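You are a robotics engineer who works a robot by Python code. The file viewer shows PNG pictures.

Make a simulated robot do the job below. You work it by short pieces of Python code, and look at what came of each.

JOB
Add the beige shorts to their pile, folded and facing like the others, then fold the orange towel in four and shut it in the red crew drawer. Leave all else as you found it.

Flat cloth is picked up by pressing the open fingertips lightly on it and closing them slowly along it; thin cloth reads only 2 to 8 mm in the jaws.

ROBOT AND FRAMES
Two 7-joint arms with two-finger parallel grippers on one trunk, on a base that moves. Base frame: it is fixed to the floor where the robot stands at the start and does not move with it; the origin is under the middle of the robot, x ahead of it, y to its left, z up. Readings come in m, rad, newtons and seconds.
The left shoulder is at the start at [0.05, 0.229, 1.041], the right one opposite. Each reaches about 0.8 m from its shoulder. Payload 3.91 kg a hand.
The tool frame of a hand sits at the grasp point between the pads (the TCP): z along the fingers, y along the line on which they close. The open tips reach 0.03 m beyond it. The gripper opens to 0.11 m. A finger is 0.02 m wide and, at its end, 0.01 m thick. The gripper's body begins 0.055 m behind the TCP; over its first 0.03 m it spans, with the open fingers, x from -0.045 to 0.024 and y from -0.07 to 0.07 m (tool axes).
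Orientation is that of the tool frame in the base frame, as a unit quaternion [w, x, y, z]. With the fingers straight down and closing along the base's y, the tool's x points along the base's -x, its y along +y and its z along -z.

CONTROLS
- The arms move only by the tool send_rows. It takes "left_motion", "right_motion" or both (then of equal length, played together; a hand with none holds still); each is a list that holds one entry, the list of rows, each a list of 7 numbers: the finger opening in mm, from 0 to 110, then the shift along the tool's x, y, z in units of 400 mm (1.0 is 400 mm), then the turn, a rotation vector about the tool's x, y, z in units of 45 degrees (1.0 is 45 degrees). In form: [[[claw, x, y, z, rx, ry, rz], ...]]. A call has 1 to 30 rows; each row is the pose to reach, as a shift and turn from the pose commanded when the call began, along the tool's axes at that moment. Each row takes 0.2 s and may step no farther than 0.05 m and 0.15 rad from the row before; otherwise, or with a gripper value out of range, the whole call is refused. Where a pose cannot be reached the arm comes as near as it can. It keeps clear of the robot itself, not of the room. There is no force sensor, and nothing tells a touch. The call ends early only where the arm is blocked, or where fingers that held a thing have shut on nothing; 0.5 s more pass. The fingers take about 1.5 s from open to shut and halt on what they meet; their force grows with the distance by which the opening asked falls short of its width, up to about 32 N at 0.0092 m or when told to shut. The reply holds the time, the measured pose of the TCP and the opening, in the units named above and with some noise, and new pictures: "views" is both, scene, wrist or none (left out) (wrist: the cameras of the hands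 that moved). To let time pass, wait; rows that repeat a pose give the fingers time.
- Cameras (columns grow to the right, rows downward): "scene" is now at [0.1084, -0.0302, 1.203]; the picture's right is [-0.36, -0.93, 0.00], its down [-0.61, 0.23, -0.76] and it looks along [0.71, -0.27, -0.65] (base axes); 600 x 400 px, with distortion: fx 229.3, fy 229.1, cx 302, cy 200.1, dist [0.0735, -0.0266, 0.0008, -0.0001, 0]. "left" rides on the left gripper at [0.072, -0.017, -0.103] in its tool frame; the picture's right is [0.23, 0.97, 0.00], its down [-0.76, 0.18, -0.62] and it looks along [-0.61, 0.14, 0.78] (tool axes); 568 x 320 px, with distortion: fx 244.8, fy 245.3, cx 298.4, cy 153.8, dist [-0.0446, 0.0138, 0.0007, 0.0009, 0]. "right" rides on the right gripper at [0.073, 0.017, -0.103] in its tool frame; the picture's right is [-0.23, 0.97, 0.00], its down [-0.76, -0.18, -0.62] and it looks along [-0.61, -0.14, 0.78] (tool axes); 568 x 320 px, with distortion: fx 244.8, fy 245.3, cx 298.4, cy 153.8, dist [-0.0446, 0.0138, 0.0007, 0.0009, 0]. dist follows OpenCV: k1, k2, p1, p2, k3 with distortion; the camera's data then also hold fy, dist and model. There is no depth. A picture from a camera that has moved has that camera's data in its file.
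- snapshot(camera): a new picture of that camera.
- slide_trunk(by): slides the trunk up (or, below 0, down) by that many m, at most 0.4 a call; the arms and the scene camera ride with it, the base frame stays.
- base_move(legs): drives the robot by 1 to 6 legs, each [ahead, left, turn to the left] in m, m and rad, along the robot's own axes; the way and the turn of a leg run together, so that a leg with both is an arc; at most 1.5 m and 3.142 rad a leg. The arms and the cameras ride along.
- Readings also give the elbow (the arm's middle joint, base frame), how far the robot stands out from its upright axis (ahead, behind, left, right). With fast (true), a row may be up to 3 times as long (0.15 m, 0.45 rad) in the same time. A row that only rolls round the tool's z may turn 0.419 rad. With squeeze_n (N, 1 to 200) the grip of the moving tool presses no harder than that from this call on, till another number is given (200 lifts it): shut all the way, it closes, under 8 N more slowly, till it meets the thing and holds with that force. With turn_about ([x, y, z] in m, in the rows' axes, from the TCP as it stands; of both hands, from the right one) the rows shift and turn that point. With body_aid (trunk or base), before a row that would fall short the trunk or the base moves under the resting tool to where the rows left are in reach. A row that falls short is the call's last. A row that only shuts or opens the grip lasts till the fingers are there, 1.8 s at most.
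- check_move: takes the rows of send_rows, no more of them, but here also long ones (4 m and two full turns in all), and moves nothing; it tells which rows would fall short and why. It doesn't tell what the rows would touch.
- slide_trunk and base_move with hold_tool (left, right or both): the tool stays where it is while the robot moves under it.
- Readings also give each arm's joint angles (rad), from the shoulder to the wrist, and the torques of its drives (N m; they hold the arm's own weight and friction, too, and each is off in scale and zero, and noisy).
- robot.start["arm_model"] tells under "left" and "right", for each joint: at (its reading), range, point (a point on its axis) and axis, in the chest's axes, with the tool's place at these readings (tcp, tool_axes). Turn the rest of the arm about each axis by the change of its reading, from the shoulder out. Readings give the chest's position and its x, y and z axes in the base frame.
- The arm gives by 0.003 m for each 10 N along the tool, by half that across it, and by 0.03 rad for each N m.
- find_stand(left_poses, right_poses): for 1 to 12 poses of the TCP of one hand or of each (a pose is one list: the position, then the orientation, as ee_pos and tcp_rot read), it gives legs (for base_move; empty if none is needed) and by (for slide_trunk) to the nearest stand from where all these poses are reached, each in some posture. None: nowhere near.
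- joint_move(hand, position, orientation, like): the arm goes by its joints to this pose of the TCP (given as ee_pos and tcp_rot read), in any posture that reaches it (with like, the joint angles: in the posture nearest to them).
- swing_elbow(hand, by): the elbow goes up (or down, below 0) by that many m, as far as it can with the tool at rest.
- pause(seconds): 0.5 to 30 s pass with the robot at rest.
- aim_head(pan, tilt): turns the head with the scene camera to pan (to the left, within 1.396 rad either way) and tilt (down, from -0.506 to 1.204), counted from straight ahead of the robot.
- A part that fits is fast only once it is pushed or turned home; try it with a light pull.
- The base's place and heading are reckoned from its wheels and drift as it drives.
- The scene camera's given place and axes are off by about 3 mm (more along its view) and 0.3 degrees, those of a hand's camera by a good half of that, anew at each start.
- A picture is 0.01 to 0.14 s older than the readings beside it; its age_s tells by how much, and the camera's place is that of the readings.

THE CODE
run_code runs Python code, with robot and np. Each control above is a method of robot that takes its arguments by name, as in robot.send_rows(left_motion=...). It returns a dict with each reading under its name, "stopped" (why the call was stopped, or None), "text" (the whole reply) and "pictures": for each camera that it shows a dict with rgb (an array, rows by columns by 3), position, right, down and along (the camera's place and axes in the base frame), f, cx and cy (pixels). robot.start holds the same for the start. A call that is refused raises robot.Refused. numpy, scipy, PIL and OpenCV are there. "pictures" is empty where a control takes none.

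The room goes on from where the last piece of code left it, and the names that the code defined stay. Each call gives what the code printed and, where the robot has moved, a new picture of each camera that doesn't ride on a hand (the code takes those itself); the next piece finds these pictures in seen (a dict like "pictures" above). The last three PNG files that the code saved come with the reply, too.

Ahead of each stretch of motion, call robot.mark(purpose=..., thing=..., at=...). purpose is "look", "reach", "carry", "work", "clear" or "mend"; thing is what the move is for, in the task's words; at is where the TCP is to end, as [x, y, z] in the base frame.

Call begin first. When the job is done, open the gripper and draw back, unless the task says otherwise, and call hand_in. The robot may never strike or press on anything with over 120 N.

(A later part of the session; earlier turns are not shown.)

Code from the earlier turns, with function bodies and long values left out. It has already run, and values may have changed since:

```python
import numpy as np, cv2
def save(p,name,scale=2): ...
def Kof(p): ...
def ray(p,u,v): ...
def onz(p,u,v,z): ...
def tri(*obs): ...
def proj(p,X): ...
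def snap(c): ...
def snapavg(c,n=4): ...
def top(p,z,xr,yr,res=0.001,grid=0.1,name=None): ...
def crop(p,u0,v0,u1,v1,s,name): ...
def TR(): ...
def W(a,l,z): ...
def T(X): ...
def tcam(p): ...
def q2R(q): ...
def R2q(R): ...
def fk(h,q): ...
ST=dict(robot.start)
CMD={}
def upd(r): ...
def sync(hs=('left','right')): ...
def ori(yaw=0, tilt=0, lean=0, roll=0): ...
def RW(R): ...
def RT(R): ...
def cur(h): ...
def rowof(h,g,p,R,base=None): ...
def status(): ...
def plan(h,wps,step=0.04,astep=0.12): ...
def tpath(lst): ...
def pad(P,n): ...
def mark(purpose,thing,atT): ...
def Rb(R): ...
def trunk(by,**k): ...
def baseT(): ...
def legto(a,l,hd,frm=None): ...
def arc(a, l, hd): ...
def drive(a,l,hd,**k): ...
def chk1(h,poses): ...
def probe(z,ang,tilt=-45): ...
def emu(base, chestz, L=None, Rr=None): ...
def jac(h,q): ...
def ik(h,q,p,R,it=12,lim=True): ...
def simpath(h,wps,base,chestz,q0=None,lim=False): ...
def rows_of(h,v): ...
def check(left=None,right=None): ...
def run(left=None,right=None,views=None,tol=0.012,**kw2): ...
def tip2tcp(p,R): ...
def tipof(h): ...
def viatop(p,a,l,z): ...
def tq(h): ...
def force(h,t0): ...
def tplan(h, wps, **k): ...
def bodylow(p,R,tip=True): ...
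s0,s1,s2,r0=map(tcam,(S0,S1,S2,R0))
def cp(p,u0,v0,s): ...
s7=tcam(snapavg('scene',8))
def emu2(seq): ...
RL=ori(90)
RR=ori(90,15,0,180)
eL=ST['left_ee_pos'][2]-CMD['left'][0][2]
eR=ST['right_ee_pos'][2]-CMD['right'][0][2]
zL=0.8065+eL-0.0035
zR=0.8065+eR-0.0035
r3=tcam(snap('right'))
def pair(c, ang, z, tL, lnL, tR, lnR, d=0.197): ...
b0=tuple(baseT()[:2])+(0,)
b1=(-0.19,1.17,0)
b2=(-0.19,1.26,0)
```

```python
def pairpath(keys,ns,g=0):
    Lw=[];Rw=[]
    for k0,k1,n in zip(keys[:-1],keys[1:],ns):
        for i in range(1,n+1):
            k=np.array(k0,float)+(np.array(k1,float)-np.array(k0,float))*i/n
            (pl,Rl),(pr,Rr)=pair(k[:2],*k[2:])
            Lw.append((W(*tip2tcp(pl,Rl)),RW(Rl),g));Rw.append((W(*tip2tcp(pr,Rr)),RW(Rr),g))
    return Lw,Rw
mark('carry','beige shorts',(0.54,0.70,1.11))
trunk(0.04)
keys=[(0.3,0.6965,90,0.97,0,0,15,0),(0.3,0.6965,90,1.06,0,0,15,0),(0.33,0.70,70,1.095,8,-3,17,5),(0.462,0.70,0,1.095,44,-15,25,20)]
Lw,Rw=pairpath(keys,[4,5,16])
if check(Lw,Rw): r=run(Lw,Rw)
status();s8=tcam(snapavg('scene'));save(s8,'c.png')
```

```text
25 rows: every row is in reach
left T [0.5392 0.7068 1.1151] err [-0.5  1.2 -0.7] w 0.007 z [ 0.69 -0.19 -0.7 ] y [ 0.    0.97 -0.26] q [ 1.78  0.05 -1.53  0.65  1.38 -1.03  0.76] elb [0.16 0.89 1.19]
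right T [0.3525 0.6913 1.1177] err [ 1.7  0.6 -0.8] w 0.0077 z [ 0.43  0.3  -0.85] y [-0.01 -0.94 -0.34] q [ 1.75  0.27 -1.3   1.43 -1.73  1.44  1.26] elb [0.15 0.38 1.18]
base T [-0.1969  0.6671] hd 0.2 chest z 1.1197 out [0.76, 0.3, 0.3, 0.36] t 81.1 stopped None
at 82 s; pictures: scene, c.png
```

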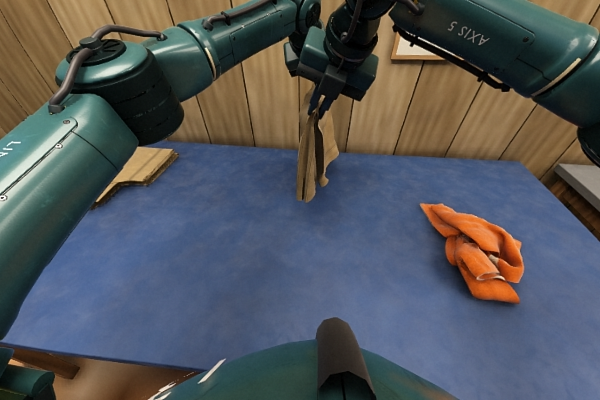

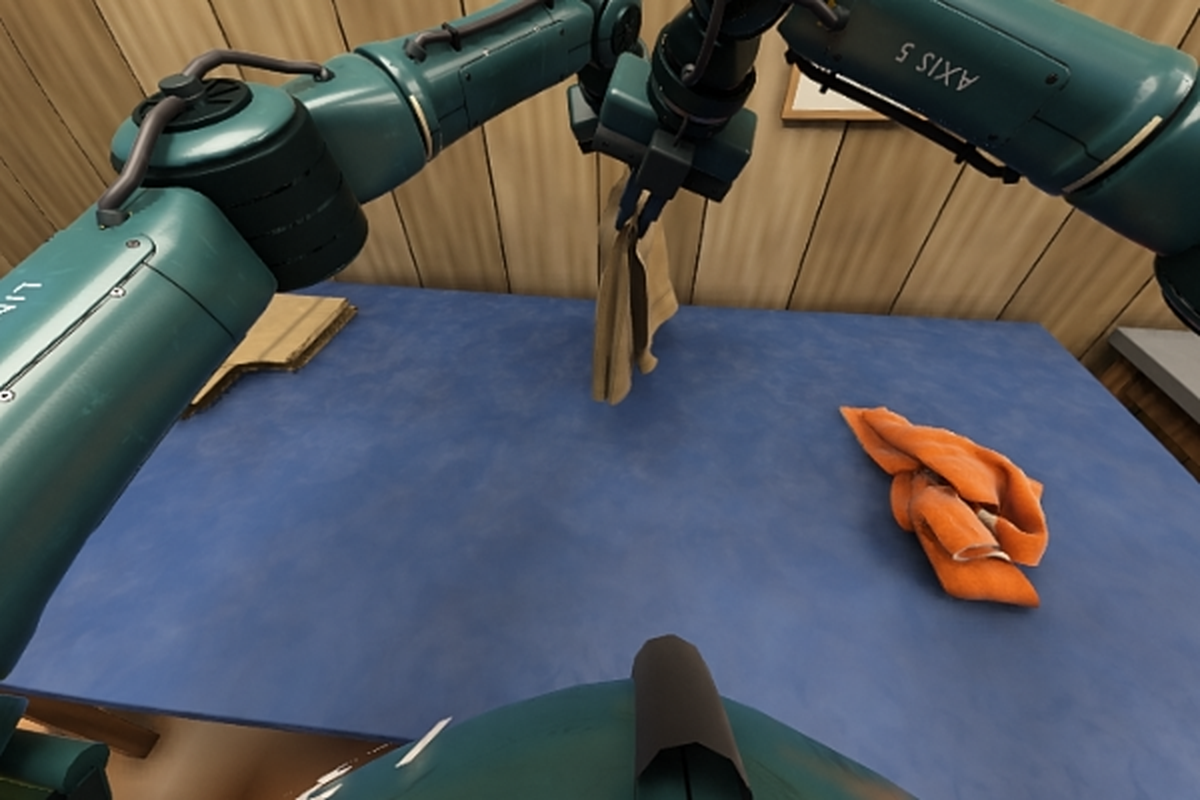

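```python
mark('carry','beige shorts',(0.54,1.19,1.11))
drive(-0.192,1.15,0)
status();s8=tcam(snapavg('scene'));save(s8,'c.png');save(snapavg('right'),'b.png')
top(s8,0.828,(0.25,0.72),(1.05,1.6),res=0.0006,name='a.png',grid=0.05)
print(tipof('left'),tipof('right'))
```

```text
None [-0.1901  1.1535 -0.0003]
left T [0.5457 1.1906 1.1154] err [0. 0. 0.] w 0.007 z [ 0.69 -0.18 -0.7 ] y [-0.    0.97 -0.26] q [ 1.79  0.05 -1.53  0.65  1.37 -1.03  0.78] elb [0.16 1.38 1.19]
right T [0.3592 1.1763 1.1177] err [0. 0. 0.] w 0.0077 z [ 0.43  0.3  -0.85] y [-0.01 -0.94 -0.34] q [ 1.75  0.27 -1.31  1.43 -1.73  1.44  1.26] elb [0.16 0.86 1.18]
base T [-0.1901  1.1535] hd -0.0 chest z 1.12 out [0.76, 0.3, 0.3, 0.36] t 86.7 stopped None
[0.5664 1.1851 1.0944] [0.3719 1.1854 1.0921]
at 89 s; pictures: scene, c.png, b.png, a.png
```

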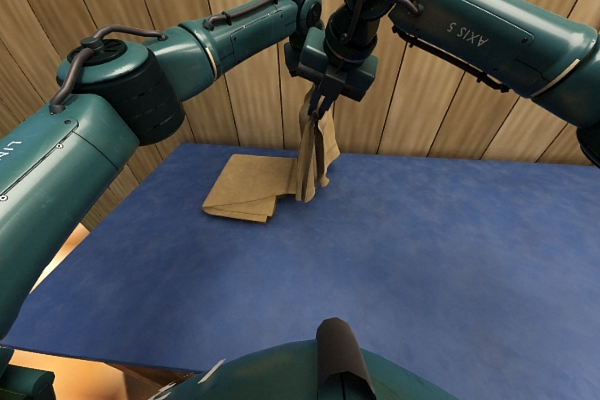

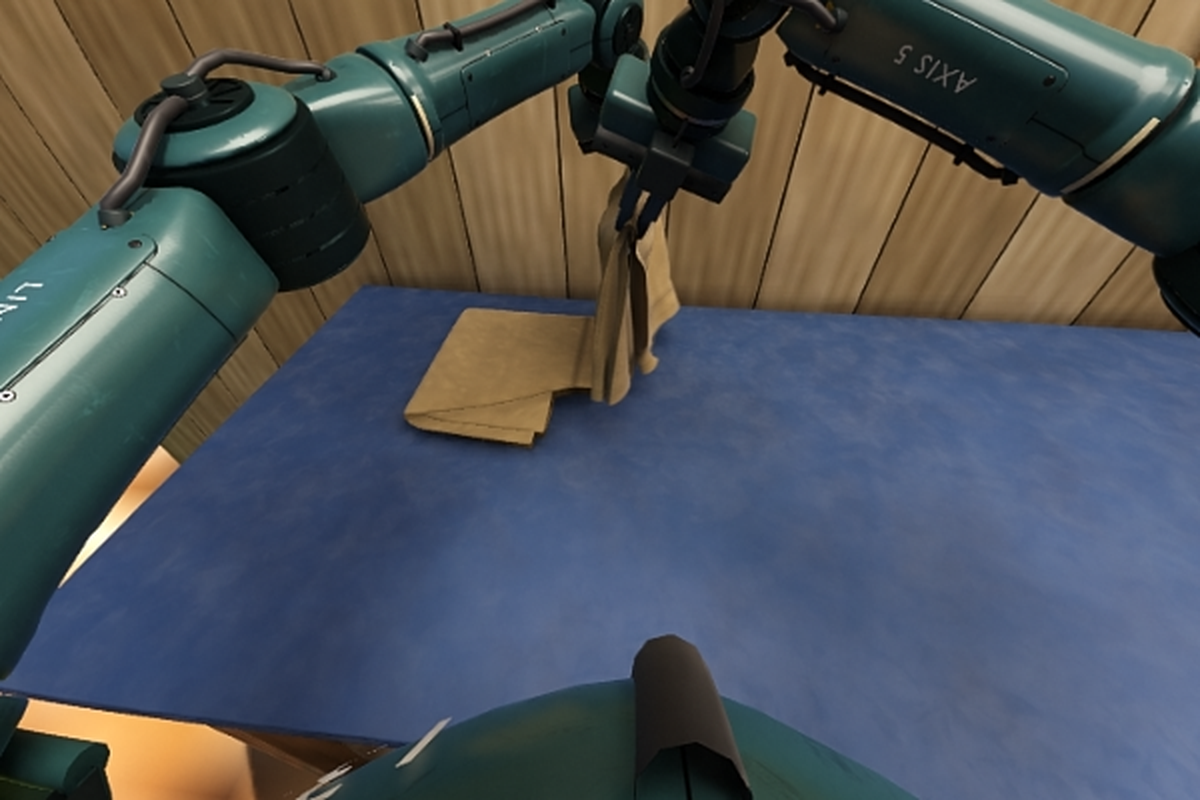

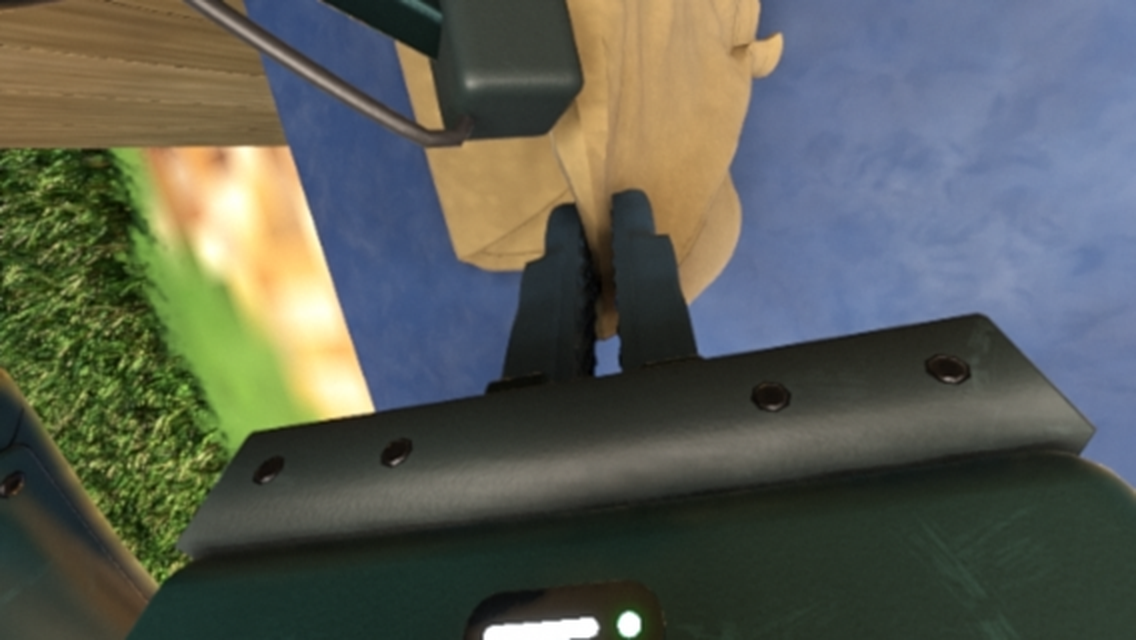

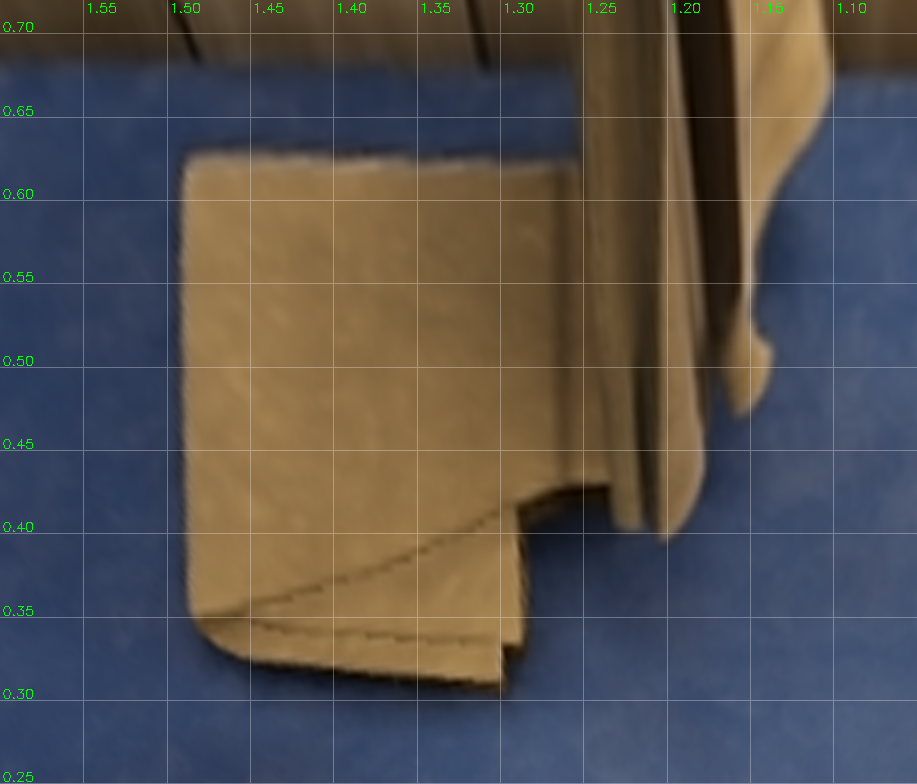

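```python
mark('carry','beige shorts',(0.555,1.40,0.91))
keys=[(0.469,1.185,0,1.094,44,-15,25,20),(0.474,1.208,0,1.052,45,-15,25,20),(0.474,1.235,0,1.018,45,-15,25,20),(0.474,1.295,0,0.982,45,-15,25,20),(0.474,1.39,0,0.895,45,-20,25,20)]
Lw,Rw=pairpath(keys,[3,3,4,8])
if check(Lw,Rw): r=run(Lw,Rw)
status();s8=tcam(snapavg('scene'));save(s8,'c.png');save(snapavg('right'),'b.png');save(snapavg('left'),'a.png')
```

```text
18 rows: every row is in reach
left T [0.5505 1.3971 0.9148] err [-0.8 -0.2 -0.1] w 0.007 z [ 0.7  -0.24 -0.67] y [-0.    0.94 -0.34] q [ 1.41  0.55 -1.53  0.91  1.45 -0.62  0.52] elb [0.13 1.53 1.08]
right T [0.3646 1.3791 0.919 ] err [ 1.8 -1.6  0.5] w 0.0077 z [ 0.43  0.3  -0.85] y [-0.01 -0.94 -0.34] q [ 1.46 -0.38 -1.54  0.76 -2.    1.08  1.3 ] elb [0.14 1.06 1.09]
base T [-0.1901  1.1531] hd -0.0 chest z 1.1205 out [0.77, 0.3, 0.43, 0.3] t 92.7 stopped None
at 93 s; pictures: scene, c.png, b.png, a.png
```

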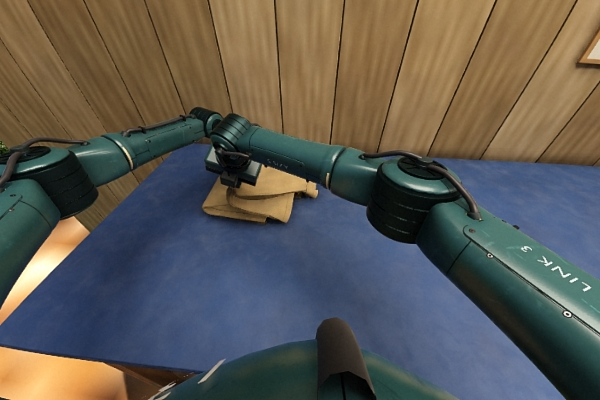

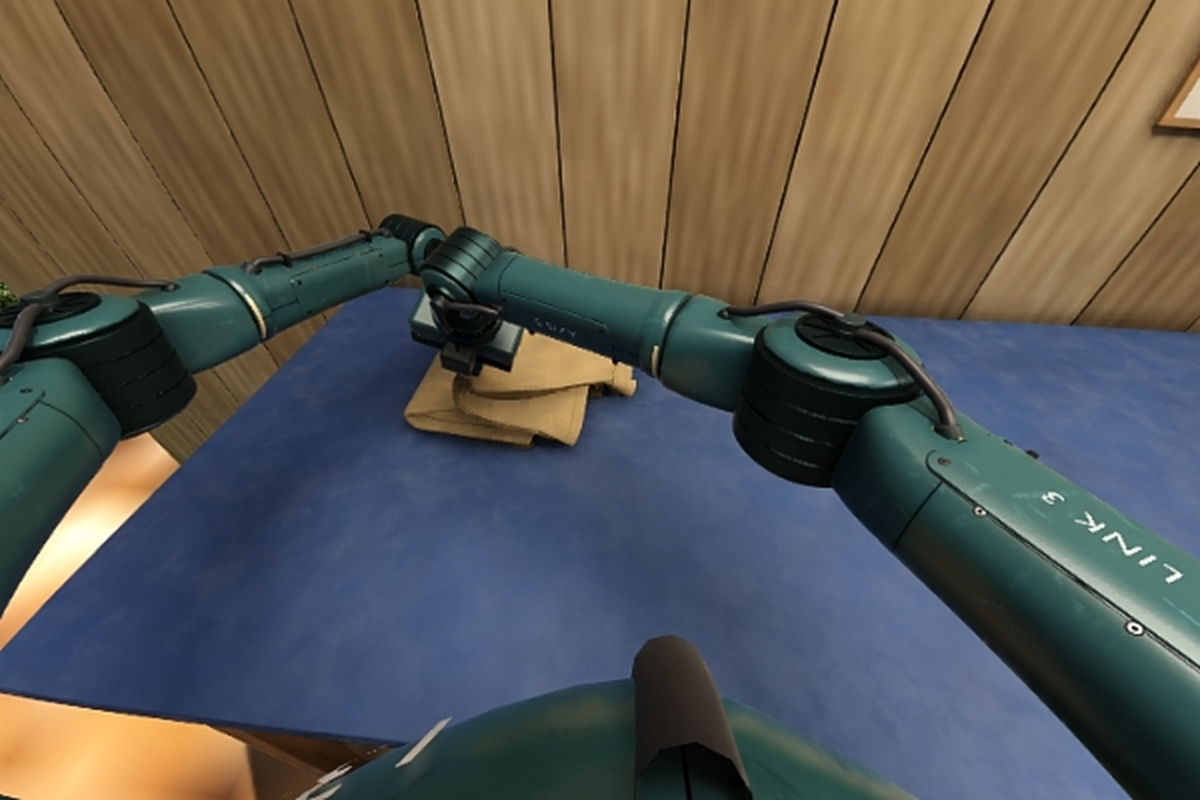

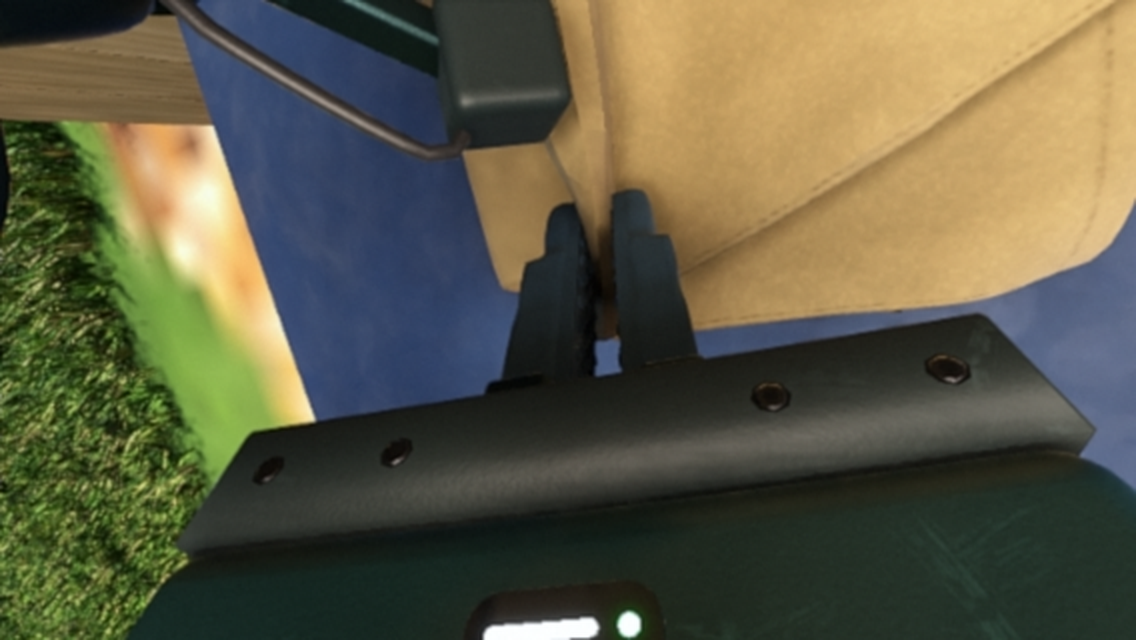

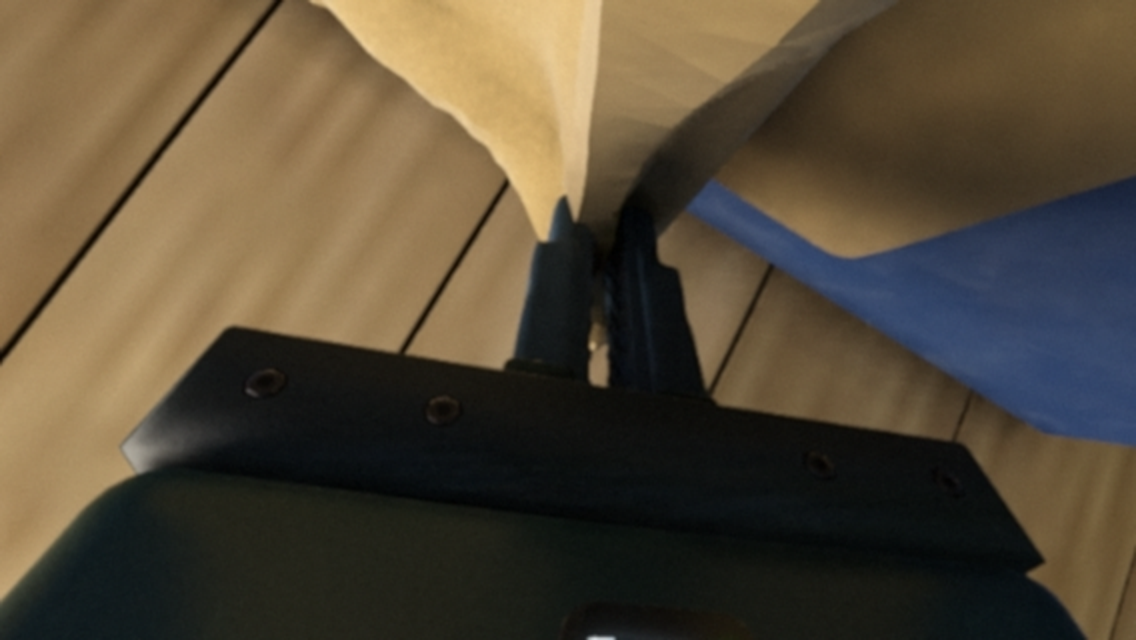

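```python
mark('carry','beige shorts',(0.555,1.475,0.875))
keys=[(0.474,1.39,0,0.895,45,-20,25,20),(0.474,1.395,0,0.86,43,-25,25,22)]
Lw,Rw=pairpath(keys,[3])
if check(Lw,Rw):
    r=run(Lw,Rw)
    b=baseT();drive(b[0],b[1]+0.075,0)
status();s8=tcam(snapavg('scene'));crop(s8,200,120,400,250,7,'c.png');save(snapavg('right'),'b.png')
top(s8,0.835,(0.25,0.72),(1.05,1.6),res=0.0006,name='a.png',grid=0.05)
print(tipof('left'),tipof('right'))
```

```text
3 rows: every row is in reach
None [-0.1891  1.2265 -0.0003]
left T [0.5507 1.4787 0.8808] err [0. 0. 0.] w 0.007 z [ 0.68 -0.31 -0.67] y [ 0.    0.91 -0.42] q [ 1.31  0.52 -1.42  0.79  1.62 -0.61  0.3 ] elb [0.13 1.6  1.05]
right T [0.3638 1.458  0.8848] err [0. 0. 0.] w 0.0077 z [ 0.43  0.34 -0.84] y [-0.   -0.93 -0.37] q [ 1.39 -0.38 -1.57  0.74 -2.03  0.99  1.31] elb [0.14 1.13 1.07]
base T [-0.1891  1.2265] hd -0.0 chest z 1.1201 out [0.77, 0.3, 0.42, 0.3] t 96.0 stopped None
[0.5711 1.4696 0.8608] [0.3766 1.4682 0.8597]
at 96 s; pictures: scene, c.png, b.png, a.png
```

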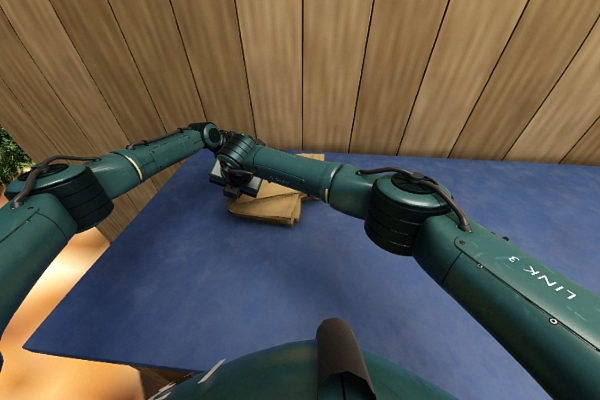

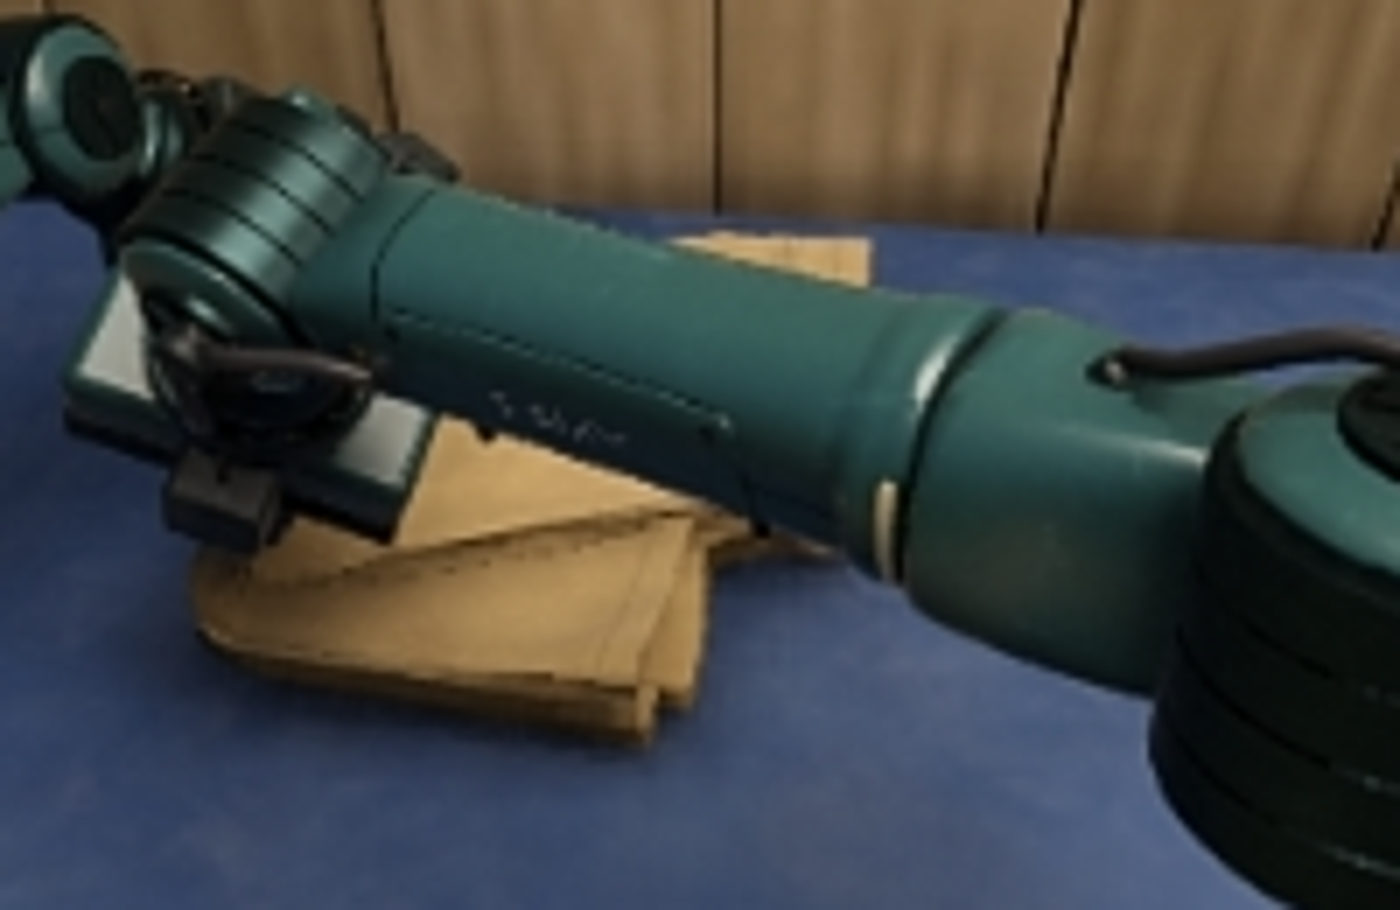

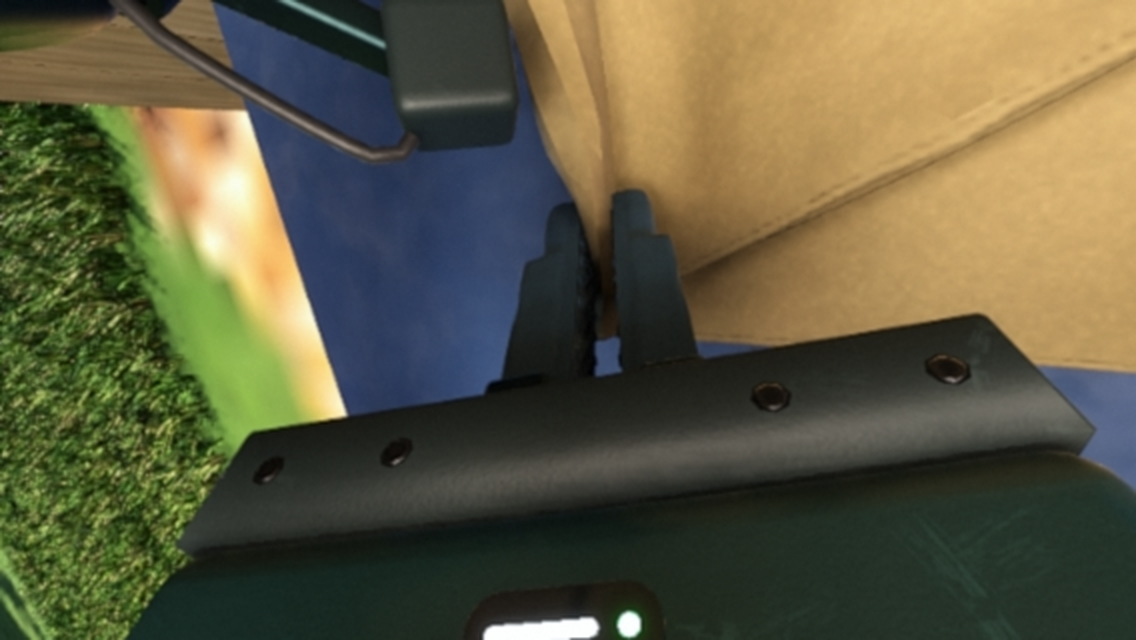

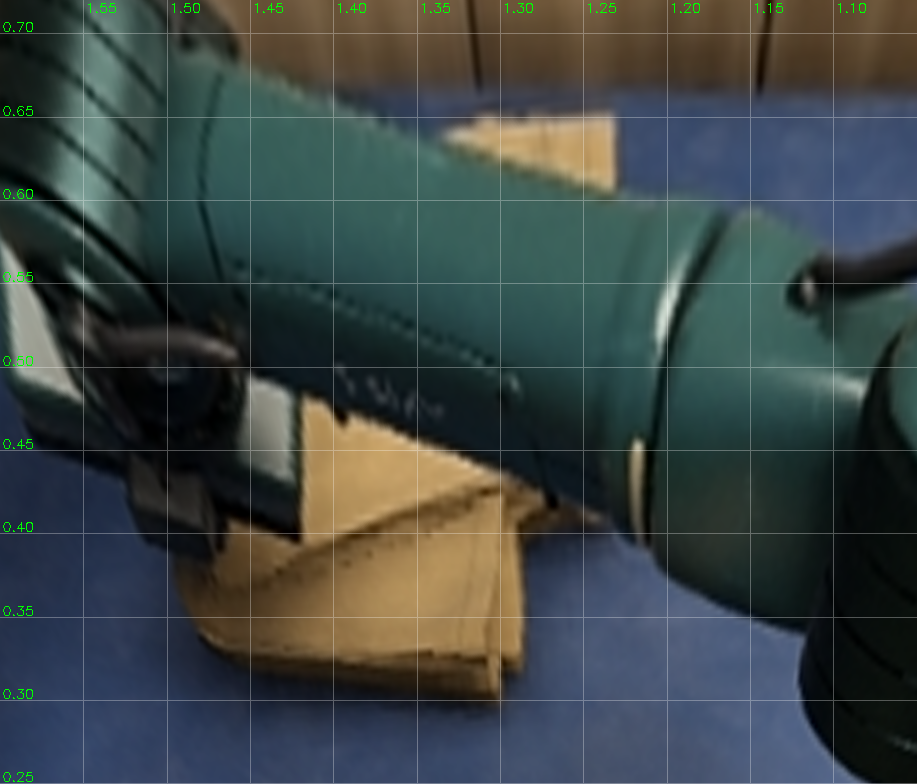

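```python
mark('clear','beige shorts',(0.35,1.6,0.98))
Lw=tplan('left',[((0.571,1.472,0.85),ori(0,42,-28),0,2),((0.571,1.478,0.85),None,22,2),((0.571,1.497,0.853),None,26,3),((0.565,1.515,0.875),None,34,2),((0.53,1.54,0.93),ori(0,40,-22),45,2),((0.28,1.60,0.96),ori(0,15,-5),60,8)])
Rw=tplan('right',[((0.377,1.469,0.849),ori(0,25,24,180),0,2),((0.377,1.477,0.852),ori(0,25,26,180),22,2),((0.377,1.495,0.855),ori(0,25,32,180),26,3),((0.375,1.50,0.88),ori(0,25,34,180),34,2),((0.36,1.45,0.935),ori(0,25,28,180),45,2),((0.27,1.0,0.96),ori(0,15,5,180),60,11)])
if check(Lw,Rw): r=run(Lw,Rw)
status();s9=tcam(snapavg('scene',8));crop(s9,200,130,360,240,8,'c.png')
top(s9,0.84,(0.25,0.72),(1.05,1.6),res=0.0006,name='a.png',grid=0.05)
```

```text
22 rows: every row is in reach
left T [0.2725 1.6034 0.9882] err [ 0.3  0.9 -0.7] w 0.0605 z [ 0.26 -0.09 -0.96] y [ 0.    1.   -0.09] q [ 1.65  1.31 -1.49  1.84  1.57 -1.44  0.54] elb [-0.04  1.75  1.13]
right T [0.2619 0.9972 0.9889] err [-0.4 -0.3  0. ] w 0.0592 z [ 0.26  0.09 -0.96] y [-0.   -1.   -0.09] q [ 1.61  1.04 -1.44  2.03 -1.65  1.49  1.  ] elb [0.03 0.74 1.13]
base T [-0.1892  1.2267] hd -0.0 chest z 1.1195 out [0.52, 0.3, 0.58, 0.55] t 100.8 stopped None
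at 101 s; pictures: scene, c.png, a.png
```

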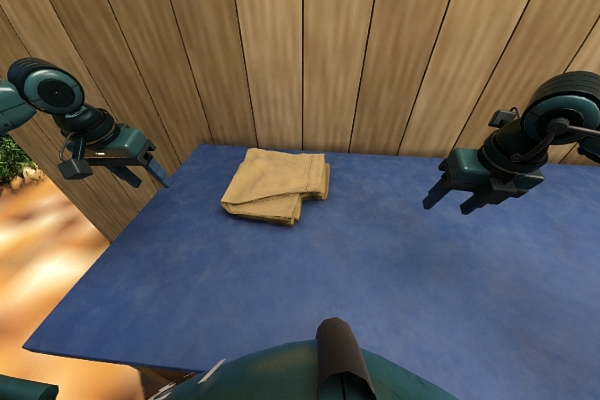

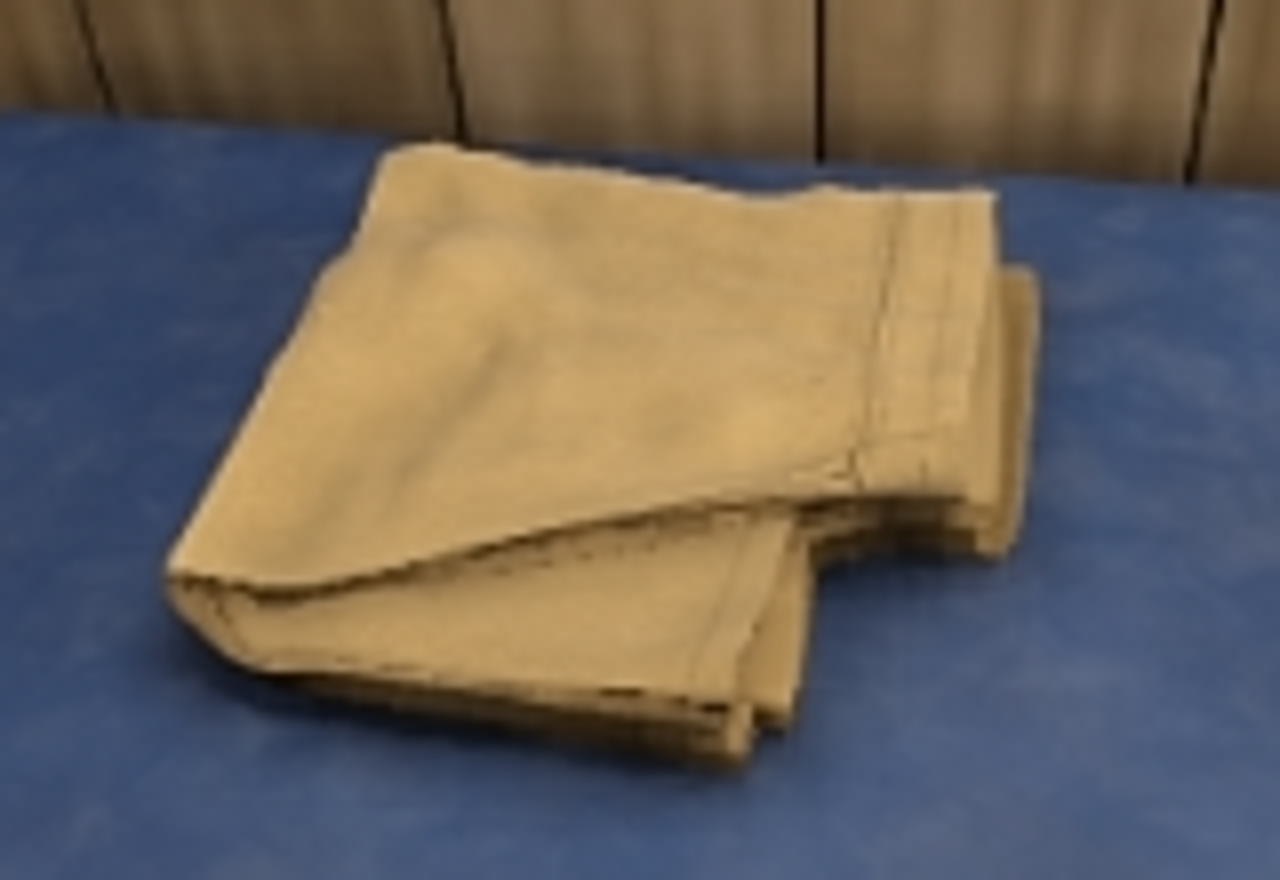

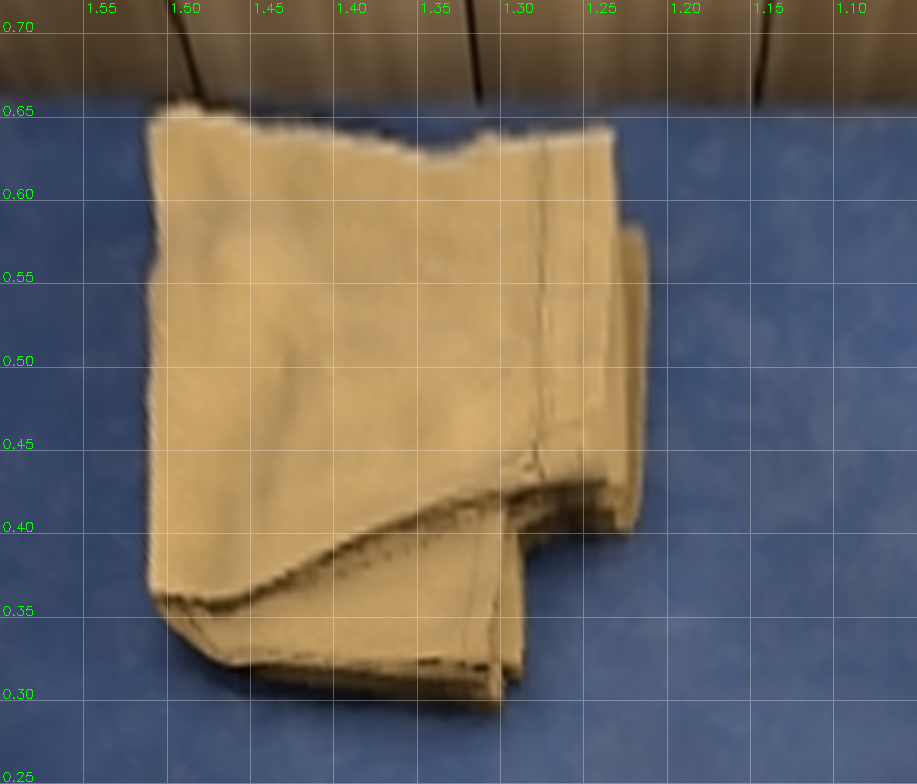

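```python
mark('reach','orange towel',(0.2,0.33,1.08))
trunk(0.12)
drive(-0.25,0.56,0)
r=upd(robot.aim_head(pan=-0.2,tilt=0.85))
status();t1=tcam(snapavg('scene',8));save(t1,'c.png');rt1=tcam(snapavg('right',8));save(rt1,'b.png')
top(s7,0.82,(0.1,0.55),(0.05,0.5),res=0.0005,name='a.png',grid=0.05)
```

```text
None [-0.2466  0.5669  0.0087]
left T [0.2166 0.945  1.1085] err [-0.1  0.1 -0.1] w 0.0605 z [ 0.26 -0.08 -0.96] y [-0.    1.   -0.09] q [ 1.66  1.31 -1.5   1.84  1.57 -1.44  0.54] elb [-0.1   1.09  1.25]
right T [0.2086 0.3397 1.1085] err [-0.   0.1  0.1] w 0.0592 z [ 0.26  0.09 -0.96] y [ 0.   -1.   -0.09] q [ 1.62  1.04 -1.45  2.02 -1.65  1.48  1.  ] elb [-0.02  0.08  1.25]
base T [-0.2466  0.5668] hd 0.5 chest z 1.2404 out [0.52, 0.3, 0.58, 0.55] t 110.6 stopped None
at 111 s; pictures: scene, c.png, b.png, a.png
```

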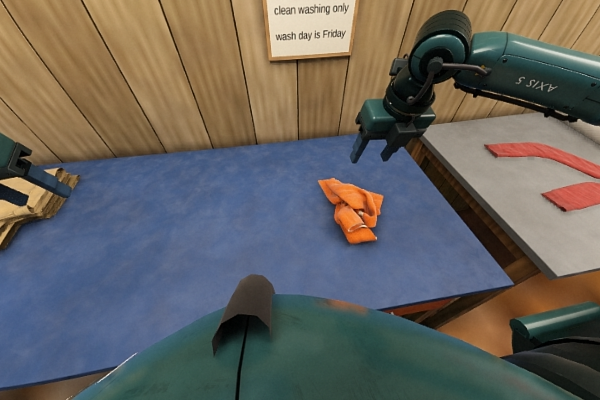

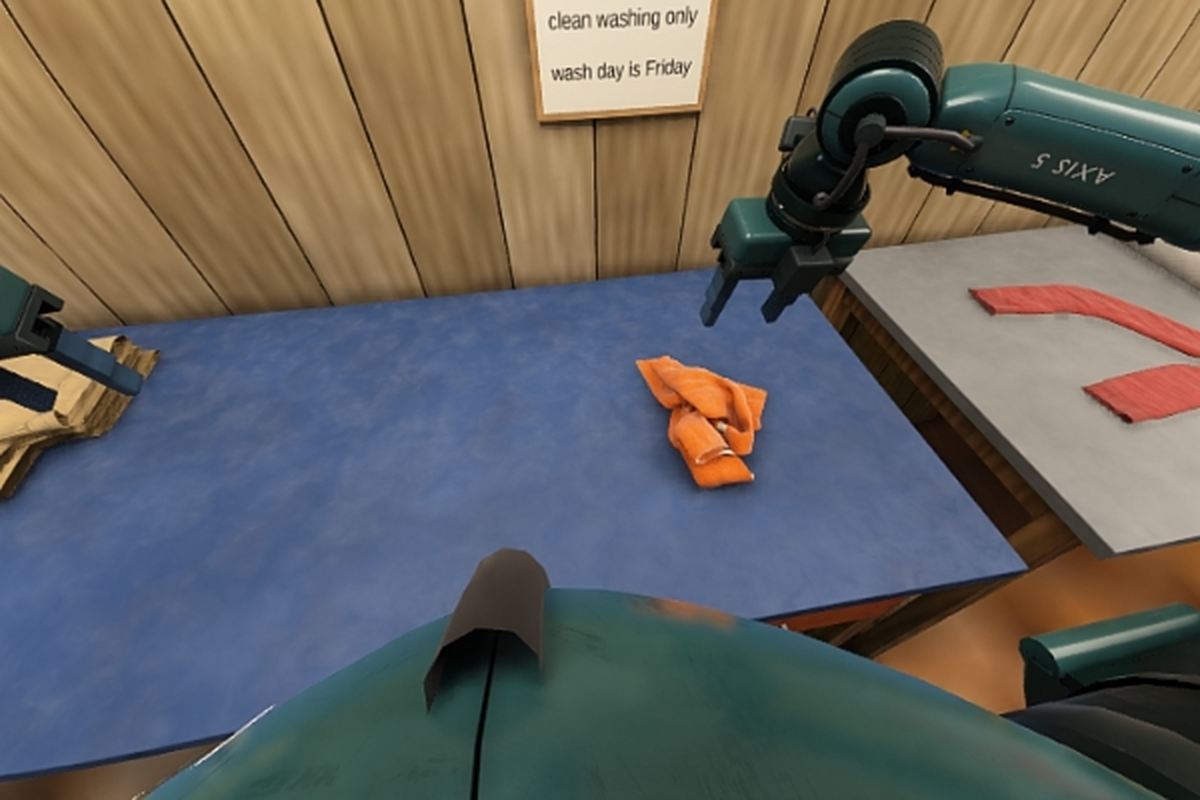

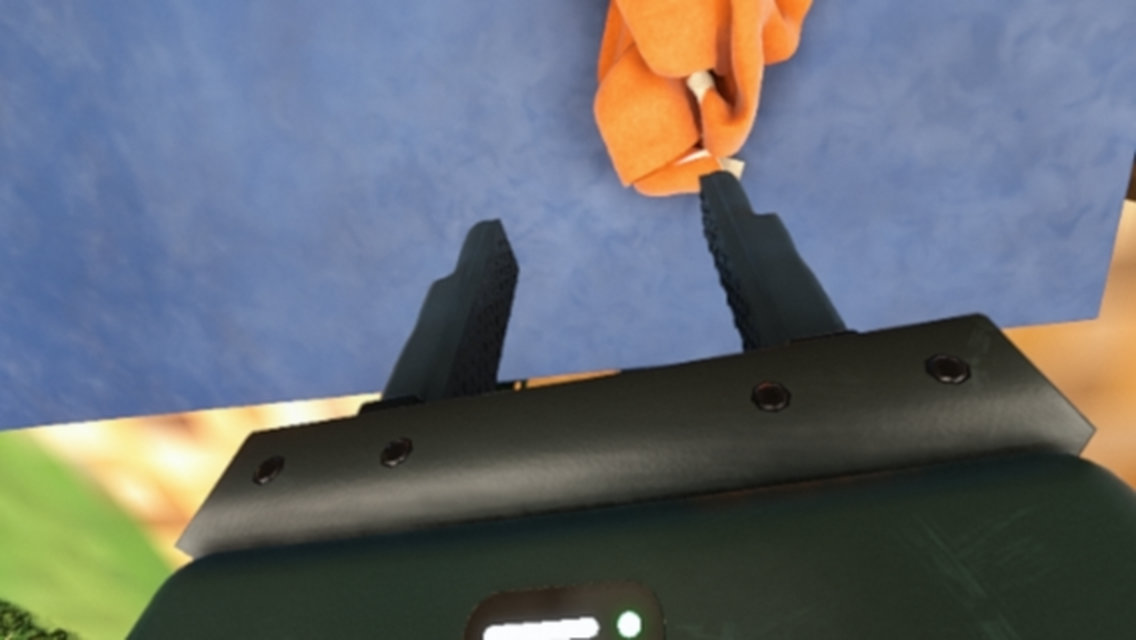

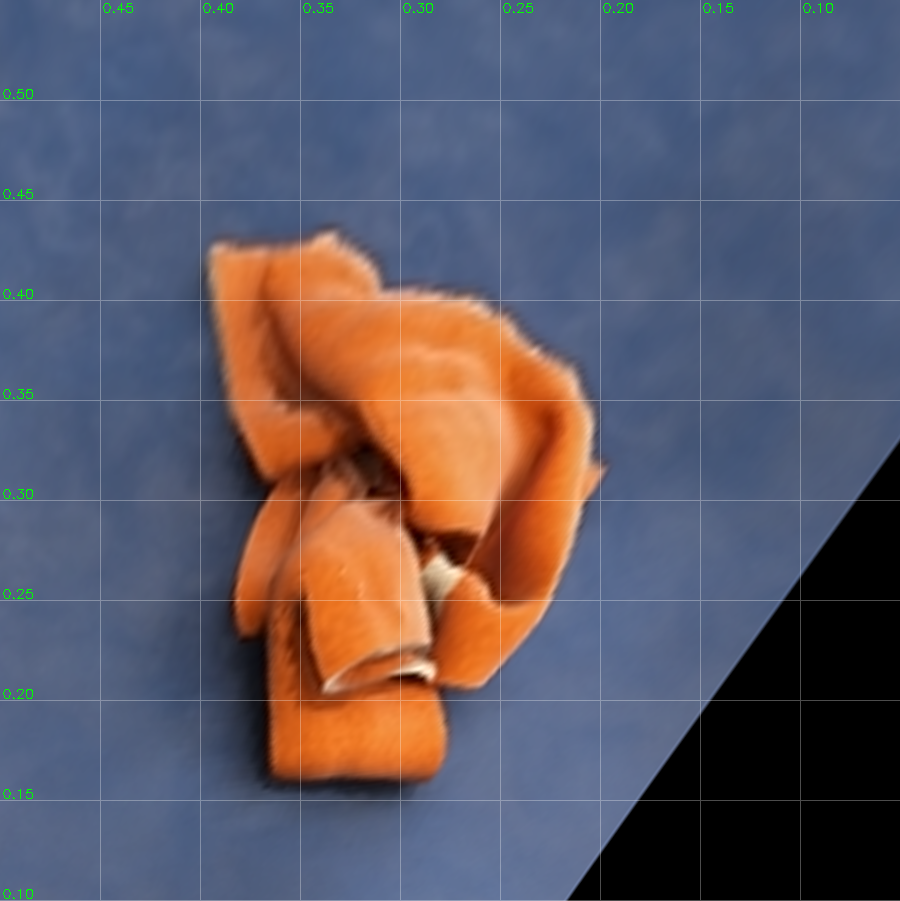

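```python
t1=tcam(snapavg('scene',16))
crop(t1,305,165,400,255,12,'a.png');crop(rt1,270,0,430,115,8,'b.png')
top(t1,0.81,(0.1,0.55),(0.05,0.5),res=0.0005,name='c.png',grid=0.05)
print('table corner now',onz(t1,514.5,285,0.80),onz(rt1,548,158,0.80))
```

```text
table corner now [-0.0115 -0.0138  0.8   ] [-0.0032 -0.0098  0.8   ]
at 111 s; pictures: a.png, b.png, c.png
```

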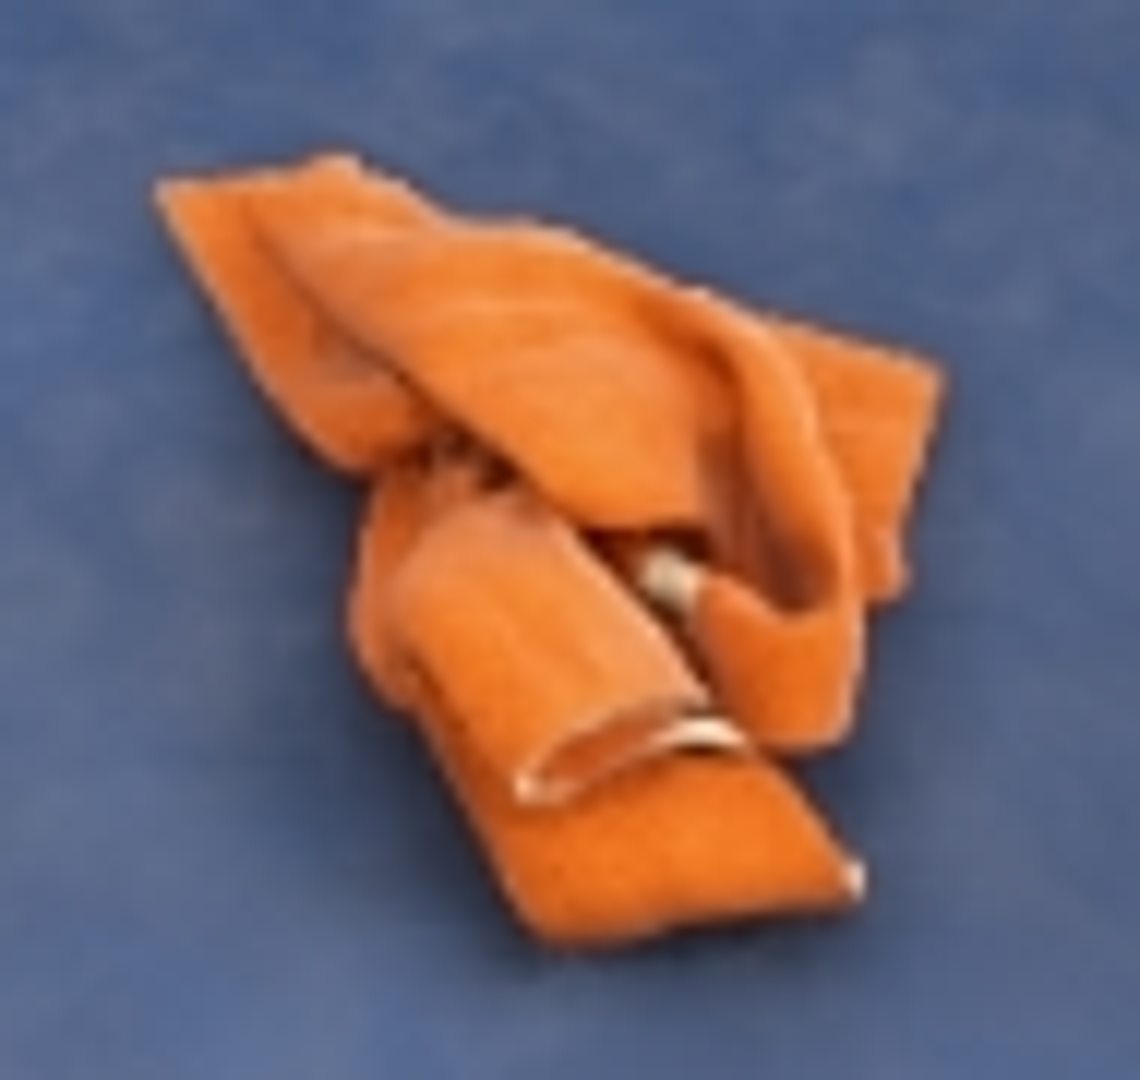

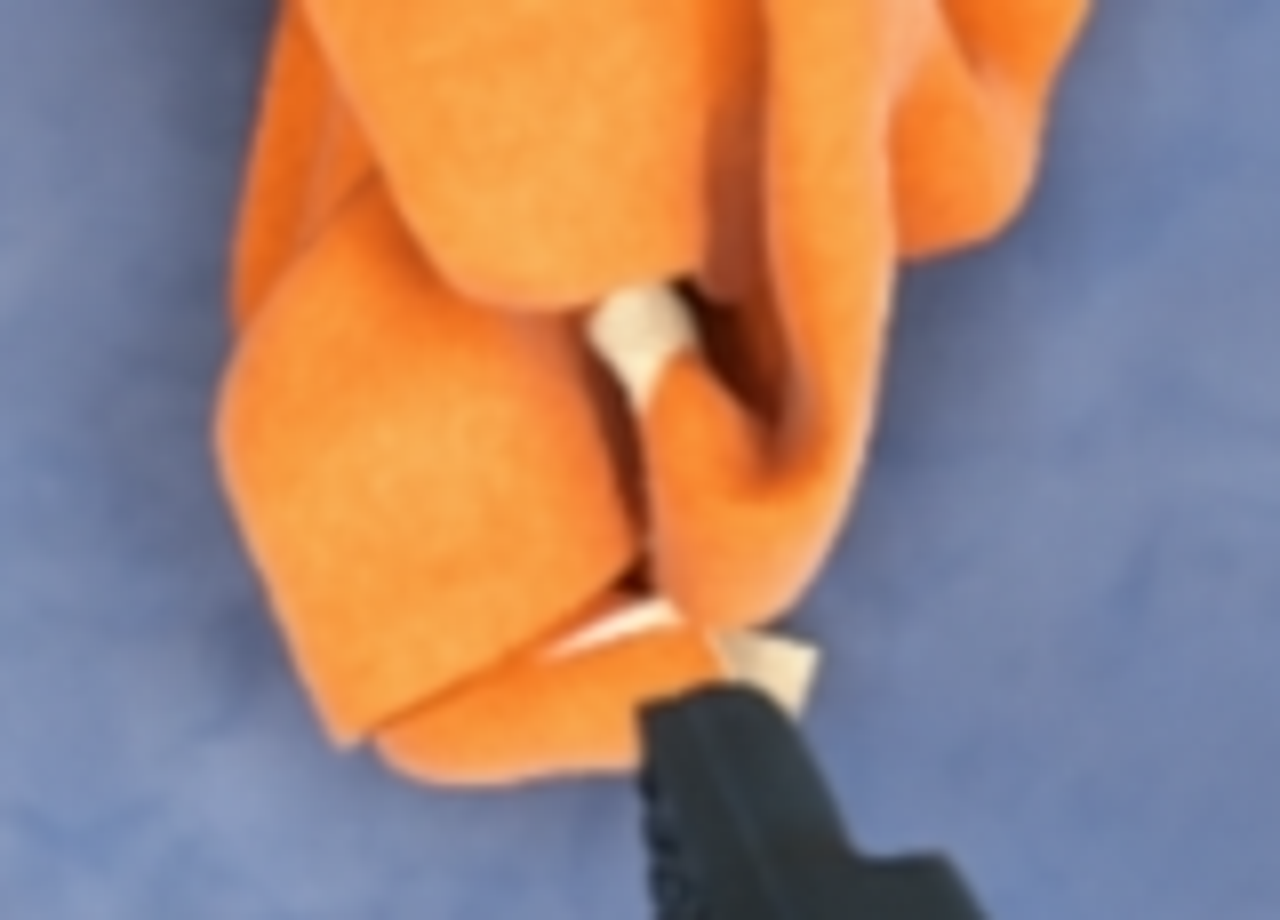

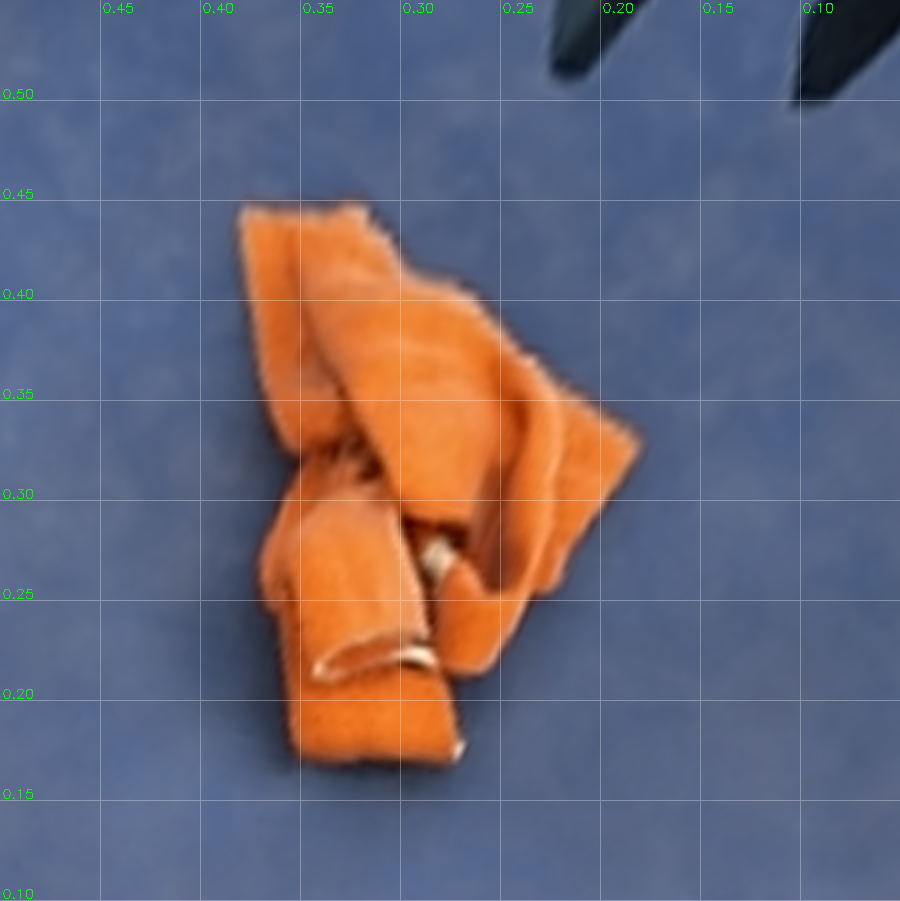

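```python
print('leg foot',onz(s0,331,294,0),onz(s0,340,296,0),' leg top',tri((s0,362.5,187),(r0,235,131)),tri((s0,349,187),(r0,269,133)))
bb=(-0.235,0.44,0)
for cz in [1.12,1.16]:
    seq=[(bb,cz,((0.3,0.6,0.93),ori(-90,0,0)),((0.27,0.2,0.93),ori(-15,10,0,180))),
     (bb,cz,((0.42,0.39,0.88),ori(-10,35,0,179)),((0.32,0.19,0.88),ori(-33,10,0,180))),
     (bb,cz,((0.425,0.37,0.805),ori(-10,35,0,180)),((0.32,0.195,0.805),ori(-33,10,0,180)))]
    print(emu2(seq))
```

```text
leg foot [0.0574 0.0638 0.    ] [0.0454 0.017  0.    ]  leg top (array([0.0094, 0.0333, 0.7638]), [0.0013, 0.0013]) (array([0.0042, 0.0773, 0.7692]), [0.0014, 0.0014])
every row is in reach
every row is in reach
at 111 s; pictures: scene
```

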